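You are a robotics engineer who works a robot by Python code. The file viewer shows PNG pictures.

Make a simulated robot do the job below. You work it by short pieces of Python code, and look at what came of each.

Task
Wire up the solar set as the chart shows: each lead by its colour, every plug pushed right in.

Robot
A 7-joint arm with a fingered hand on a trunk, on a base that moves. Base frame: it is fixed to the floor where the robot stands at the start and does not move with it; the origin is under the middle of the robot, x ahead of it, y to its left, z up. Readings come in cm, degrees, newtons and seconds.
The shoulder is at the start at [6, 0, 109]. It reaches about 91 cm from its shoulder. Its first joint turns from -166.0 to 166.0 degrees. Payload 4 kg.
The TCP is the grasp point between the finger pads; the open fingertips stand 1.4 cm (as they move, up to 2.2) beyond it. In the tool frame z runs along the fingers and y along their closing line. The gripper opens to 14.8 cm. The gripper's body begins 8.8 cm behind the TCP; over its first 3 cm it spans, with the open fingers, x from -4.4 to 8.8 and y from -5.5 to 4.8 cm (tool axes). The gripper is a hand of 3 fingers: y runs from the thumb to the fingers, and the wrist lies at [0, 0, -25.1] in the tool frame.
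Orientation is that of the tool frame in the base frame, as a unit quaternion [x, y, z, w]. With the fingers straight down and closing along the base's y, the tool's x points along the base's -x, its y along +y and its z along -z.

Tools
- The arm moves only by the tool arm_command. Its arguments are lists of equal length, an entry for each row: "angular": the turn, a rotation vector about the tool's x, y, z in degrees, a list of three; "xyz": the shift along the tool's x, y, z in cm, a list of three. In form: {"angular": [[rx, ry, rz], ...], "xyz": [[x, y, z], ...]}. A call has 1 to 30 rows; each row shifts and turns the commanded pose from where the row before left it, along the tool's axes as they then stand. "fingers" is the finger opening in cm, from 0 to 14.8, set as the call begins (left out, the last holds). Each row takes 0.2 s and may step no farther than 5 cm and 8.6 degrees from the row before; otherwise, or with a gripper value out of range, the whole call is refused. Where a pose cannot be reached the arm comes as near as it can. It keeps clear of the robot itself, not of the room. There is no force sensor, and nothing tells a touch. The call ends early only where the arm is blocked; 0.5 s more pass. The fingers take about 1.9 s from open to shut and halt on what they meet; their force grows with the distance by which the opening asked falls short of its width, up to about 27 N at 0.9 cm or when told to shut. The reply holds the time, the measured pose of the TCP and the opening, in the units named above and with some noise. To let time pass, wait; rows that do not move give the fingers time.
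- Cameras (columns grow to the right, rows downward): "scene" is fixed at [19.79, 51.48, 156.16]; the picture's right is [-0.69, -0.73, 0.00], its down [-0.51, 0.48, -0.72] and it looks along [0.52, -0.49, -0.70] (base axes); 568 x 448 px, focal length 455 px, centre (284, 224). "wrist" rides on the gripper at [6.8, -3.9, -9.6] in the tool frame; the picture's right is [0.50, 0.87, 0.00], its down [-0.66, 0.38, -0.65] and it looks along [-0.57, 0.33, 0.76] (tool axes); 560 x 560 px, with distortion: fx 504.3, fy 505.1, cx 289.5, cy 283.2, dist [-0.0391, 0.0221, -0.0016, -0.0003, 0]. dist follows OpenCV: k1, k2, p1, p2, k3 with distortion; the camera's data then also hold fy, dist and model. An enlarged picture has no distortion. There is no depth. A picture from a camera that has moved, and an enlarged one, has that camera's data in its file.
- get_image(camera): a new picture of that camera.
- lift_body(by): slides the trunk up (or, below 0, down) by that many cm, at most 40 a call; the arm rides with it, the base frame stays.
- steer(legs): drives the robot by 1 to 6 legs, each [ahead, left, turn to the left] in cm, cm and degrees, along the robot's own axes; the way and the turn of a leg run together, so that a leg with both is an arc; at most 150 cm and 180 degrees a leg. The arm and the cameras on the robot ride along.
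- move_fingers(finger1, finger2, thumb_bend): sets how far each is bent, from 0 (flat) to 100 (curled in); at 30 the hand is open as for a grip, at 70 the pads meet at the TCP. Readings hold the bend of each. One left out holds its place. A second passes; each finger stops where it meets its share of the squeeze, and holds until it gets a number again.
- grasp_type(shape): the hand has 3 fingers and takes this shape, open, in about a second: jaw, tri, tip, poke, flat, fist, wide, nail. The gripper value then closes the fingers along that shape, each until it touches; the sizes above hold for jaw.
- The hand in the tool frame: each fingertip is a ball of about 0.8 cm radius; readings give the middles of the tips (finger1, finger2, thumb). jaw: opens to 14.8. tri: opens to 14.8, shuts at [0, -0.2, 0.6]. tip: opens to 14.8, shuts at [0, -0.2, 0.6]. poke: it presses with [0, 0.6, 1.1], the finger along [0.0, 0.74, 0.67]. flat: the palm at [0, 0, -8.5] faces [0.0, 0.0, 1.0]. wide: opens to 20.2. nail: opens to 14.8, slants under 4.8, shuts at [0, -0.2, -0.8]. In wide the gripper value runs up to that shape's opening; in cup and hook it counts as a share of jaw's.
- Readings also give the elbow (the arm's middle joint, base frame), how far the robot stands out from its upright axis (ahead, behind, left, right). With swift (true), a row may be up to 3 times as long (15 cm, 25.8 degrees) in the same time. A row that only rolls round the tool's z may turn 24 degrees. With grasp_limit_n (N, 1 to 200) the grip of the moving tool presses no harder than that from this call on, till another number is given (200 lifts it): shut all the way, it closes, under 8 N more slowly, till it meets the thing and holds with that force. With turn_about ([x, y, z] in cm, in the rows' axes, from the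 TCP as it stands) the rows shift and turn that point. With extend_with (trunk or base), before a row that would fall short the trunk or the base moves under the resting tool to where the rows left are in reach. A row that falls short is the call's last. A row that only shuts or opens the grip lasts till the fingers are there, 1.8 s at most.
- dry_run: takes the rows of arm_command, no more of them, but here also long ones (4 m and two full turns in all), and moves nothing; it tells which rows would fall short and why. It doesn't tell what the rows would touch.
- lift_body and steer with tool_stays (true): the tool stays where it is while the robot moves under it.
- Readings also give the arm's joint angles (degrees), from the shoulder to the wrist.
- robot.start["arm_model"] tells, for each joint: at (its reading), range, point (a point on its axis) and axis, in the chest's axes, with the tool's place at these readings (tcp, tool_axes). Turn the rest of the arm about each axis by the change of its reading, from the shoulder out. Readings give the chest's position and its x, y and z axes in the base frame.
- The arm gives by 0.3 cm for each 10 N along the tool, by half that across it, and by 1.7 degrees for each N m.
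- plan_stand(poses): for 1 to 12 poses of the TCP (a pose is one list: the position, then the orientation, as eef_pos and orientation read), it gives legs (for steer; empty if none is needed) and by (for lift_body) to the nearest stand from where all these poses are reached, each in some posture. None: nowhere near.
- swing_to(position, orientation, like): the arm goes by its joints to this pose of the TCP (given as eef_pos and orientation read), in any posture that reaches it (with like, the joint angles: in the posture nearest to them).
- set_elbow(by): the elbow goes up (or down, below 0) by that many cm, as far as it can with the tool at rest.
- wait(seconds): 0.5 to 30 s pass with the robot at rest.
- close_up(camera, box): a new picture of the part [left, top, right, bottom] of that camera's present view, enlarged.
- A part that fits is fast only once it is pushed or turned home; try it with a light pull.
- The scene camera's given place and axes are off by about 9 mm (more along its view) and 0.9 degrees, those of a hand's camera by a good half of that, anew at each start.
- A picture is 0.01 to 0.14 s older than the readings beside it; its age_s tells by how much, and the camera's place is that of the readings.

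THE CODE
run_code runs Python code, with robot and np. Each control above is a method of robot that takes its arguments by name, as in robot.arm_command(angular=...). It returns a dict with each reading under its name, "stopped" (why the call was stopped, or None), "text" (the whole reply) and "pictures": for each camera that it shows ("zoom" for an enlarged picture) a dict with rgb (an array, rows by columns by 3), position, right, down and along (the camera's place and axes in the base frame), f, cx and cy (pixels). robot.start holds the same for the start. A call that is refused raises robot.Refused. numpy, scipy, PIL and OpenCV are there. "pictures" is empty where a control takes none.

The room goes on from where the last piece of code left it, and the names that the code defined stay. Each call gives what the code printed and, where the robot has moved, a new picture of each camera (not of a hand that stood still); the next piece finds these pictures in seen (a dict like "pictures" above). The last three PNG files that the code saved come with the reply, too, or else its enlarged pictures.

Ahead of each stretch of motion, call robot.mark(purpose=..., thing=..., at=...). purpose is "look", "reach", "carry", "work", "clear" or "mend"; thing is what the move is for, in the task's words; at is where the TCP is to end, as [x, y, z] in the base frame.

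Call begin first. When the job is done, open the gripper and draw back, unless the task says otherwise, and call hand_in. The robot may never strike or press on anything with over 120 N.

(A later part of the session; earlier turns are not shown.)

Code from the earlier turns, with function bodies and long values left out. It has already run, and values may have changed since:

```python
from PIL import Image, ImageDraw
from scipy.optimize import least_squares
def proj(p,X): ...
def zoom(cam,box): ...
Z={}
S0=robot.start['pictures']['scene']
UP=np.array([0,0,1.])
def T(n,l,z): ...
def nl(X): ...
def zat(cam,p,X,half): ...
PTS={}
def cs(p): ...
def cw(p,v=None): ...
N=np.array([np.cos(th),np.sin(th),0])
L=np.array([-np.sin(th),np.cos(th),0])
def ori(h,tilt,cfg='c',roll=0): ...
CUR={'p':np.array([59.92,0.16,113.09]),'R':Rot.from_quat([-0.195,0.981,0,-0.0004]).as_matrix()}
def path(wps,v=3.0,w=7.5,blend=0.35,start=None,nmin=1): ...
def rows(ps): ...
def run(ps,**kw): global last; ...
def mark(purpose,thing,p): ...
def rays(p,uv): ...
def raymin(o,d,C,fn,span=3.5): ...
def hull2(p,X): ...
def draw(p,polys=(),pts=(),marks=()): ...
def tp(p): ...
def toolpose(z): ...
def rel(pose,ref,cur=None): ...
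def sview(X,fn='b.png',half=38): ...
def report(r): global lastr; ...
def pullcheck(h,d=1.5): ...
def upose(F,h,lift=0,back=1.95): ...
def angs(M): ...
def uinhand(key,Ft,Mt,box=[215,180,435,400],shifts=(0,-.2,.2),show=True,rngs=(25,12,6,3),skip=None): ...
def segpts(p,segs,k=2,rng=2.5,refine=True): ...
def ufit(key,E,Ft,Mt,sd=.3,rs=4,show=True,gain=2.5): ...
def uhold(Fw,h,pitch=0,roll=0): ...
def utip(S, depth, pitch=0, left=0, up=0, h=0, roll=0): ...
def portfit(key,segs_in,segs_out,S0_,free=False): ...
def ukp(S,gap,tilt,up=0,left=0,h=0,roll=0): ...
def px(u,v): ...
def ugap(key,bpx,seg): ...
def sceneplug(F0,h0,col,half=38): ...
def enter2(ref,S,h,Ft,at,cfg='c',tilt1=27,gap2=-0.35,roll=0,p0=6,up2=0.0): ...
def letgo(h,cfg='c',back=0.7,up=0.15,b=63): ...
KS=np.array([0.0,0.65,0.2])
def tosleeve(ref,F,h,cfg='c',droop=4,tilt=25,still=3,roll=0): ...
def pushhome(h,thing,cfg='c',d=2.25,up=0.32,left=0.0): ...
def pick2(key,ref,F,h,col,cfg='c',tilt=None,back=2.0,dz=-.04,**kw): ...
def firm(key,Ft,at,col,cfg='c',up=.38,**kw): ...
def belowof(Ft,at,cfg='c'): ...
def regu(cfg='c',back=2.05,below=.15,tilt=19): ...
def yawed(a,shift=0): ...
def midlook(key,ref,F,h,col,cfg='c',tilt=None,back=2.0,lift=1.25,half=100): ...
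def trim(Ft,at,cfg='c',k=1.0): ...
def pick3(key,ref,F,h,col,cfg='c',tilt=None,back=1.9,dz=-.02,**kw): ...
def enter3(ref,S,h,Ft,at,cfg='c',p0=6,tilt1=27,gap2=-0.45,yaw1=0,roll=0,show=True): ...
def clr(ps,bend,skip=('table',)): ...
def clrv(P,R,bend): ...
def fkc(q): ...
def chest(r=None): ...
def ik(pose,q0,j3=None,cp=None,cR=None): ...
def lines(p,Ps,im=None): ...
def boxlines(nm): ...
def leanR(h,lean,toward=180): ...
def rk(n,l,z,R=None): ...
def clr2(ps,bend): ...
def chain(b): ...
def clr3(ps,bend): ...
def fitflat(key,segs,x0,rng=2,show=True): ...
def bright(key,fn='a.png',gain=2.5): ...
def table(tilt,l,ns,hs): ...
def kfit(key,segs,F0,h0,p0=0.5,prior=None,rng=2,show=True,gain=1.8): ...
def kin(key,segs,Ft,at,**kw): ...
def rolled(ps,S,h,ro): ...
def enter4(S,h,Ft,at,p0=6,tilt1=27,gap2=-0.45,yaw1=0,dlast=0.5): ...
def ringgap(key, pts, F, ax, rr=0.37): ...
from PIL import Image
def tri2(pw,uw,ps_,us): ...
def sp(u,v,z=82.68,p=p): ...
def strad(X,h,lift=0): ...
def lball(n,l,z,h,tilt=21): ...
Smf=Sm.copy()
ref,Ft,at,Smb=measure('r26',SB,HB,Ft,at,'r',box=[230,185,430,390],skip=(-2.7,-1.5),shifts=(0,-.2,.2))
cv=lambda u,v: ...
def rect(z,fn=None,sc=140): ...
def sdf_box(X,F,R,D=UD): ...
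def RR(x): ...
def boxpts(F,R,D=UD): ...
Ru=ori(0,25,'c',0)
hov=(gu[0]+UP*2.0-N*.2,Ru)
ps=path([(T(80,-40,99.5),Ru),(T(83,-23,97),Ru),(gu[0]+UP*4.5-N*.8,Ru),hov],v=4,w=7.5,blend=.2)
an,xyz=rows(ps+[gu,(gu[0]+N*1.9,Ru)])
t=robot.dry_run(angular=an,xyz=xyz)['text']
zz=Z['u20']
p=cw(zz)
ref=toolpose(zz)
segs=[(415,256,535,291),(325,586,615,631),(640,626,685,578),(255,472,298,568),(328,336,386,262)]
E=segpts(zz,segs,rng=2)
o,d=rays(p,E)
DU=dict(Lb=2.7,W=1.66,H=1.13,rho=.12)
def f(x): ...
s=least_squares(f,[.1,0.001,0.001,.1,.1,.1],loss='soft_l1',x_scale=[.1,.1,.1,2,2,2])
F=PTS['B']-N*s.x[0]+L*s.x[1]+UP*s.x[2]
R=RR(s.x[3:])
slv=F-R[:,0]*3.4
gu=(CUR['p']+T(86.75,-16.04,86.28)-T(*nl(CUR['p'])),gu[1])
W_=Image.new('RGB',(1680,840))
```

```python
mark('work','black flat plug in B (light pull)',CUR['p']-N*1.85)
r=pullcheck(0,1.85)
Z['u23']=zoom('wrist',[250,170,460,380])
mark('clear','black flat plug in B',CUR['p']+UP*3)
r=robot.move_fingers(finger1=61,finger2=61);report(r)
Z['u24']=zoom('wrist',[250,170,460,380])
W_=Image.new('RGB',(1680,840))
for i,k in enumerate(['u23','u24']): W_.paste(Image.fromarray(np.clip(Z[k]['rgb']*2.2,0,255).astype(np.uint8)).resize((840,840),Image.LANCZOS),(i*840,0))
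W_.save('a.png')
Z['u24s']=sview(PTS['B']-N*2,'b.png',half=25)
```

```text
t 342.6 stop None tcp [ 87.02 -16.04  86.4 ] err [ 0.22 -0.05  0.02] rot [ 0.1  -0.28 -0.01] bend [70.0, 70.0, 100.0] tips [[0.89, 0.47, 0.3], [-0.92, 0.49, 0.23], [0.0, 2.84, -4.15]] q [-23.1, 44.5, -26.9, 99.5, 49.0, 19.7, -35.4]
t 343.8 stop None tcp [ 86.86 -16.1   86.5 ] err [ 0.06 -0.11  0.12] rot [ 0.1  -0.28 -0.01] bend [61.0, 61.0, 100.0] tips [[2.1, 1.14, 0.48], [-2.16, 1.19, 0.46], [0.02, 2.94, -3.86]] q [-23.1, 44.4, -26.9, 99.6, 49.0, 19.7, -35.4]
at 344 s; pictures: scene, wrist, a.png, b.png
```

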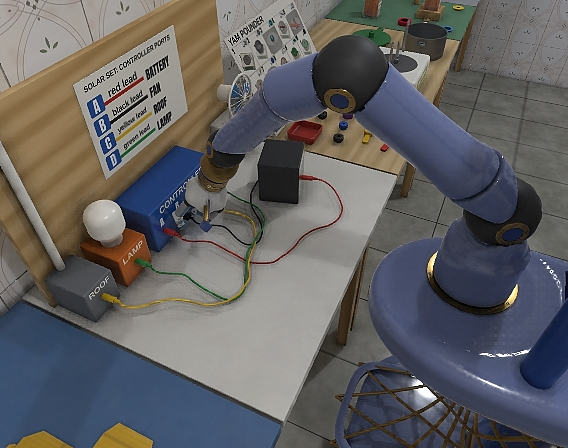

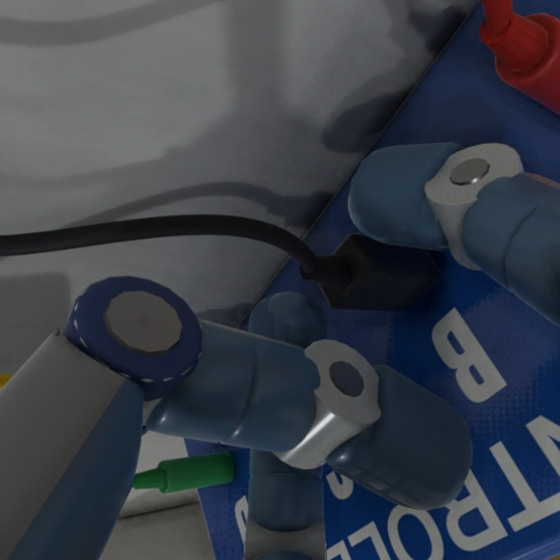

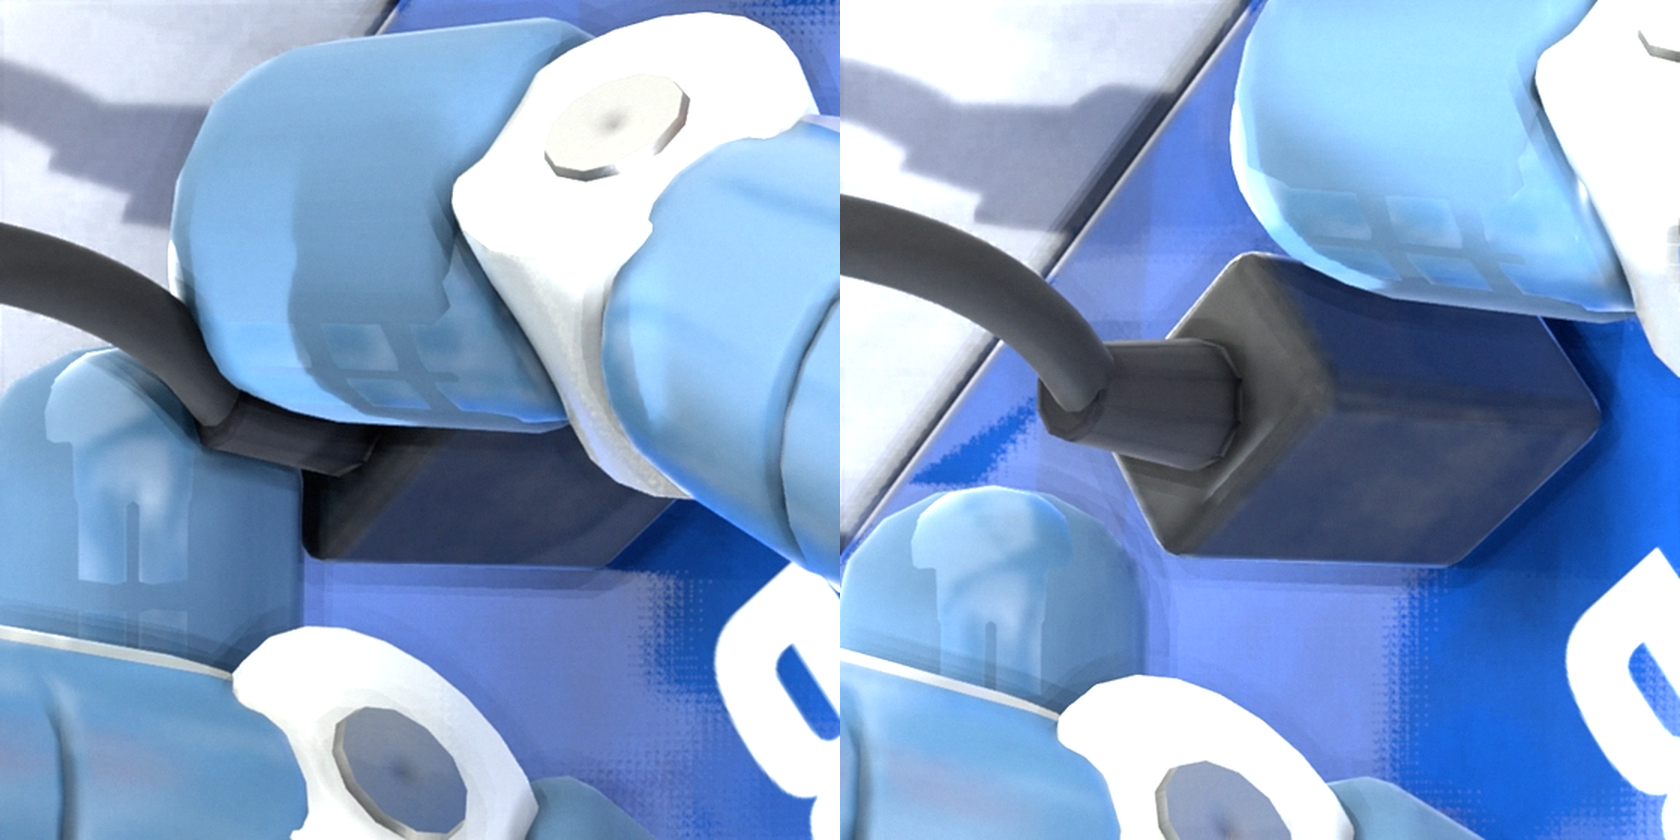

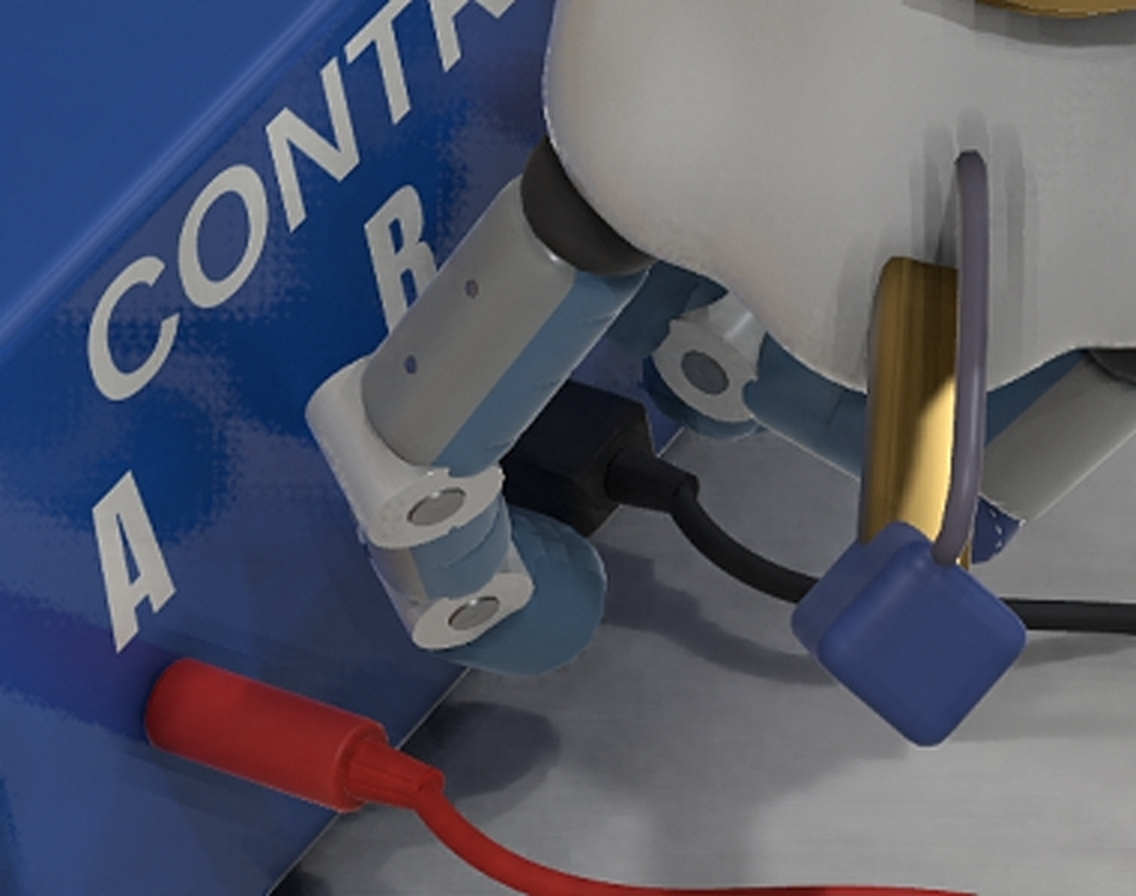

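```python
p0,R0=CUR['p'],CUR['R'];a2=(p0+UP*7-N*3.5,R0)
ps=[(p0+UP*.5,R0),(p0+UP*1.5-N*.05,R0)]+path([(p0+UP*3-N*.4,R0),a2],v=3,start=(p0+UP*1.5-N*.05,R0),blend=.2)
fin=(T(70,-15,107),R0)
ps2=path([fin],v=3,start=a2)
print(clr(ps,[61,61,100]),clr(ps2[1:],[30,30,30]),clr(ps2[:1],[52,52,90]))
an,xyz=rows(ps+ps2);t=robot.dry_run(angular=an,xyz=xyz)['text'];print(t);assert 'every row is in reach' in t
mark('clear','black flat plug in B',fin[0])
r=run(ps)
r=run(ps2,fingers=14.8,grasp_limit_n=12)
W_=Image.new('RGB',(568*3,448*3))
for i,(n,X) in enumerate([(k,PTS[k]) for k in('A','B','C','D','lamp','roof')]+[('fan',Smf),('bat',Smb)]):
    zz=zat('scene',cs(S0),X,9);Z['fin2_'+n]=zz
    I=Image.fromarray(np.clip(zz['rgb']*1.5,0,255).astype(np.uint8));ImageDraw.Draw(I).text((5,5),n,fill=(255,0,255));W_.paste(I,((i%3)*568,(i//3)*448))
W_.save('a.png')
s1=robot.get_image(camera='scene')['pictures']['scene']
W_=Image.new('RGB',(1704,672));W_.paste(Image.fromarray(S0['rgb']).resize((852,672),Image.LANCZOS),(0,0));W_.paste(Image.fromarray(s1['rgb']).resize((852,672),Image.LANCZOS),(852,0));W_.save('b.png')
print(r['opening'])
```

```text
(np.float64(2.0048172456360134), 'ctr/f2') (np.float64(5.612763820906207), 'ctr/f2') (np.float64(5.379994675655534), 'ctr/f2')
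every row is in reach
fingertips at the last pose, as now bent (base frame): [[71.3, 13.7, 107.1], [72.8, 9.8, 107.1], [71.7, 11.7, 111.8]]
t 345.3 stop None tcp [ 83.41 -15.99  93.4 ] err [0.11 0.   0.02] rot [ 0.25 -0.31  0.03] bend [61.0, 61.0, 100.0] tips [[2.19, 1.32, 0.63], [-2.27, 1.22, 0.58], [0.01, 2.77, -3.88]] q [-32.4, 34.0, -37.0, 106.8, 44.0, 24.9, -31.3]
t 347.4 stop None tcp [ 70.15 -15.18 107.11] err [ 0.15 -0.18  0.11] rot [-0.01 -0.02  0.29] bend [30.0, 30.0, 30.0] tips [[7.07, 4.07, 0.57], [-7.09, 4.11, 0.53], [0.03, -8.27, 0.65]] q [-78.4, -8.5, -66.1, 123.0, -21.4, 37.4, 26.2]
14.81
at 347 s; pictures: scene, wrist, a.png, b.png
```

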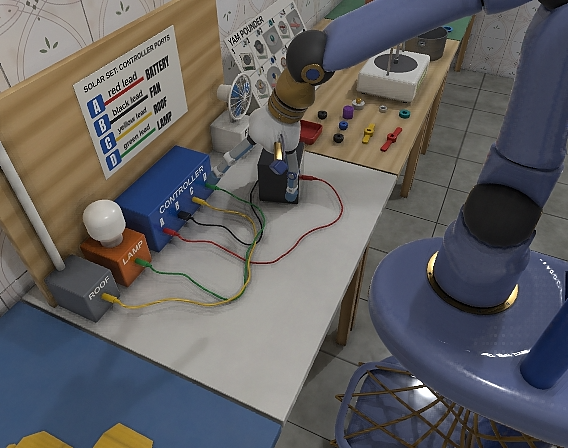

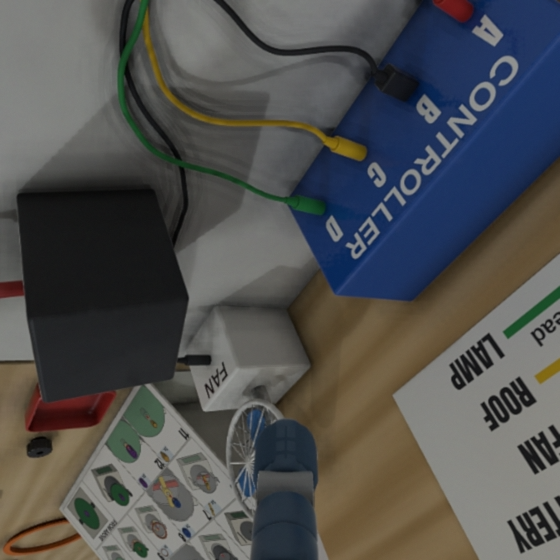

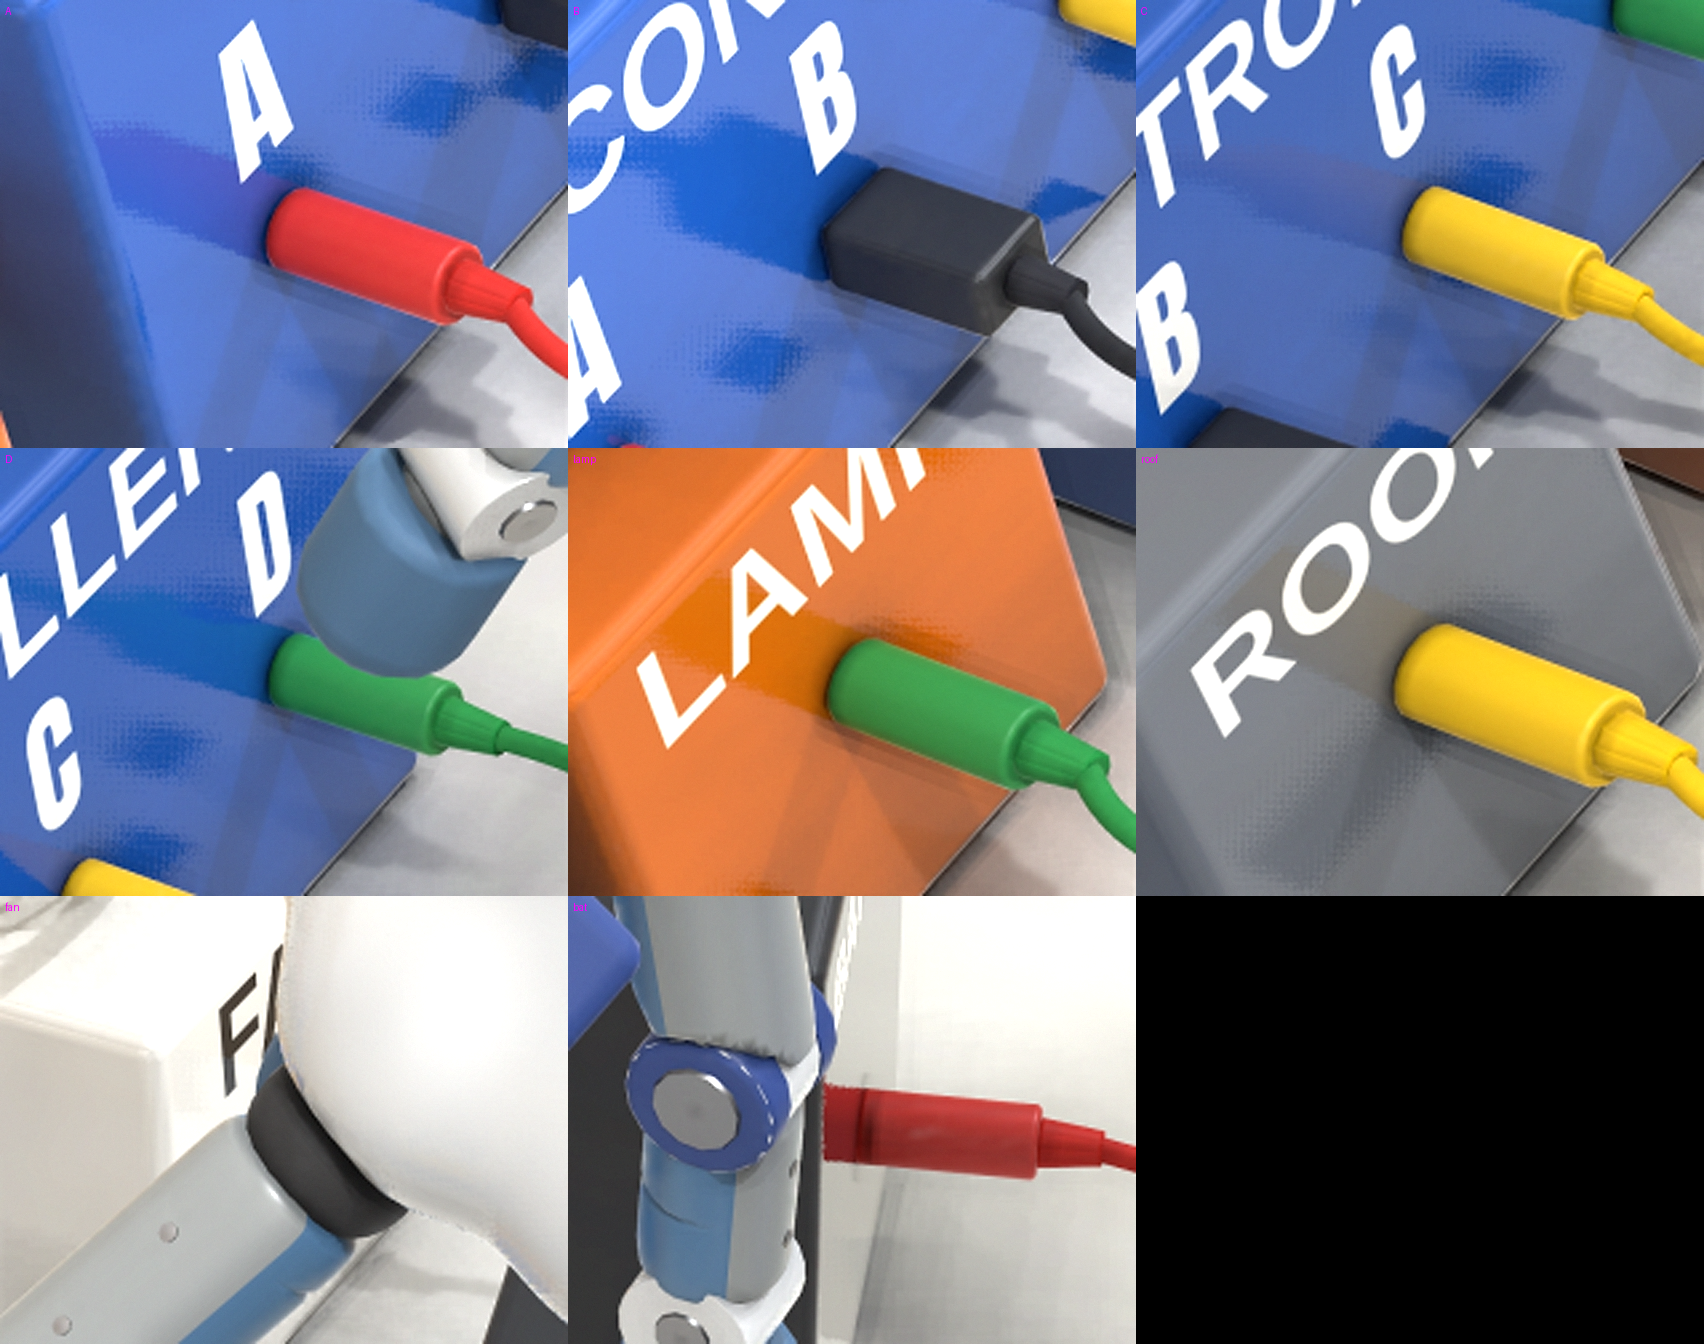

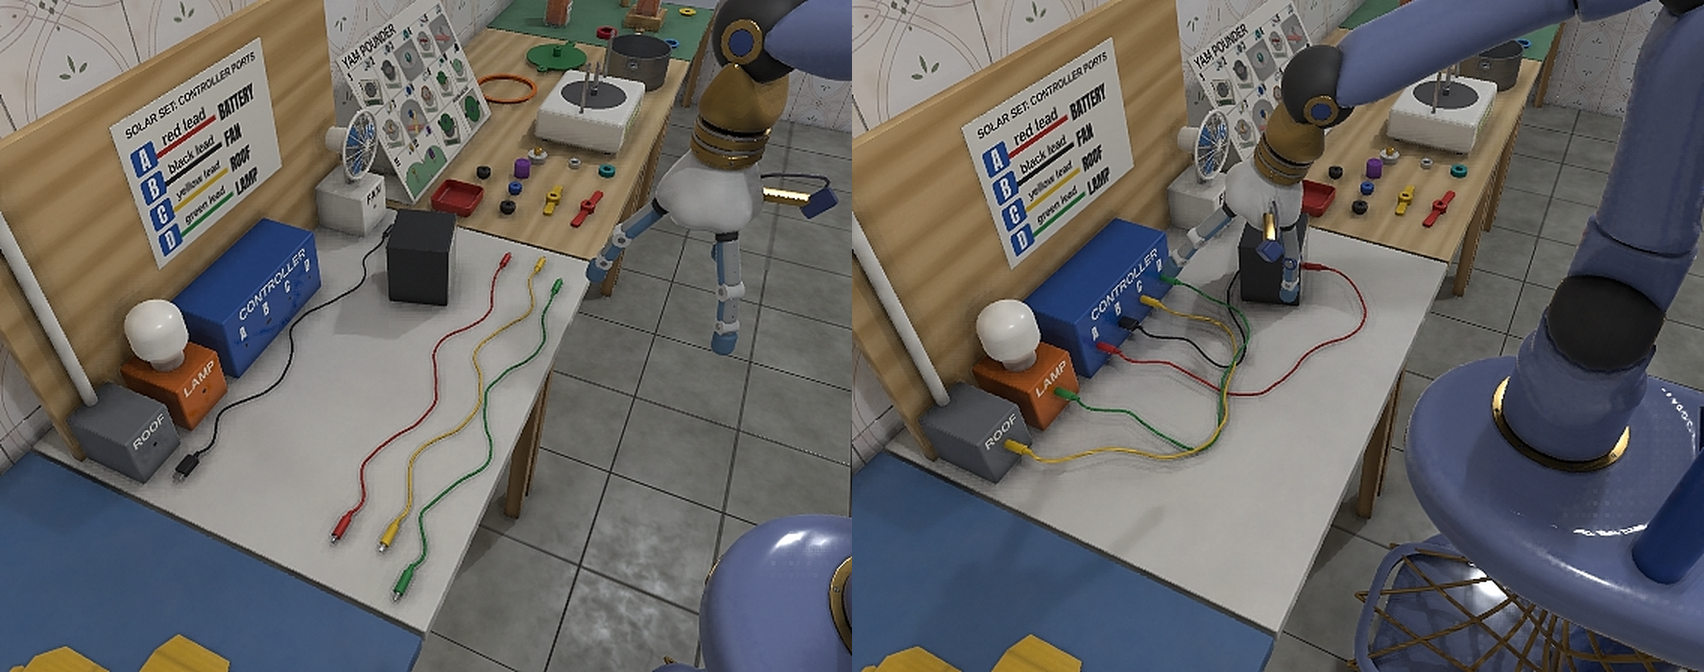

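```python
a=zoom('wrist',[165,320,245,400]);b=zoom('wrist',[280,0,500,220])
W_=Image.new('RGB',(1680,840))
for i,k in enumerate([a,b]): W_.paste(Image.fromarray(np.clip(k['rgb']*1.8,0,255).astype(np.uint8)).resize((840,840),Image.LANCZOS),(i*840,0))
W_.save('a.png')
```

```text
at 347 s; pictures: a.png
```

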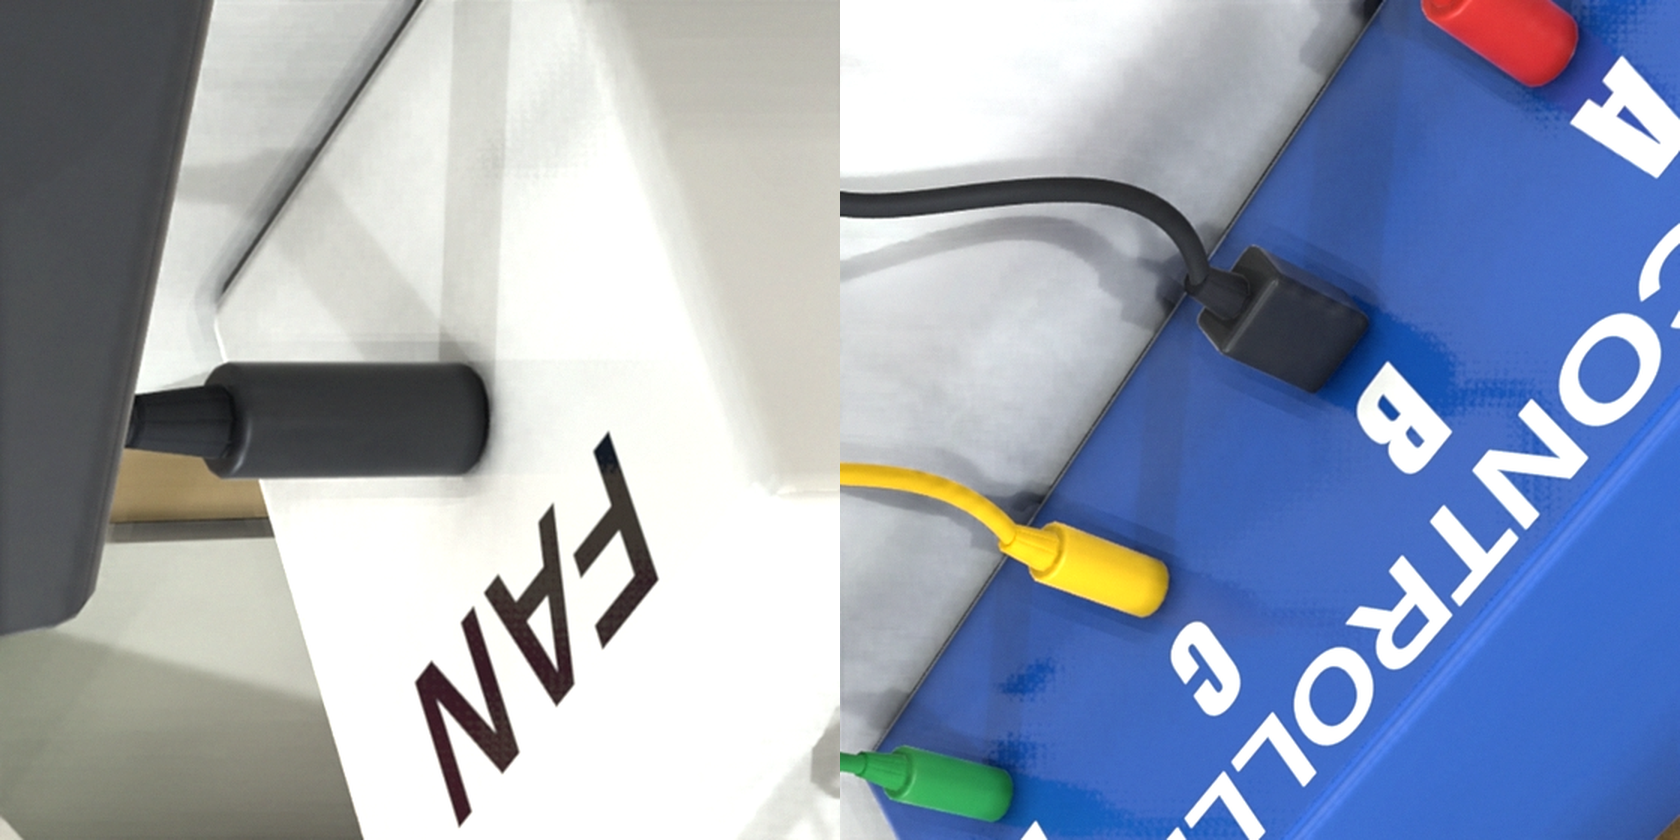

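Request:
hand_in()

```text
Handed in.
```

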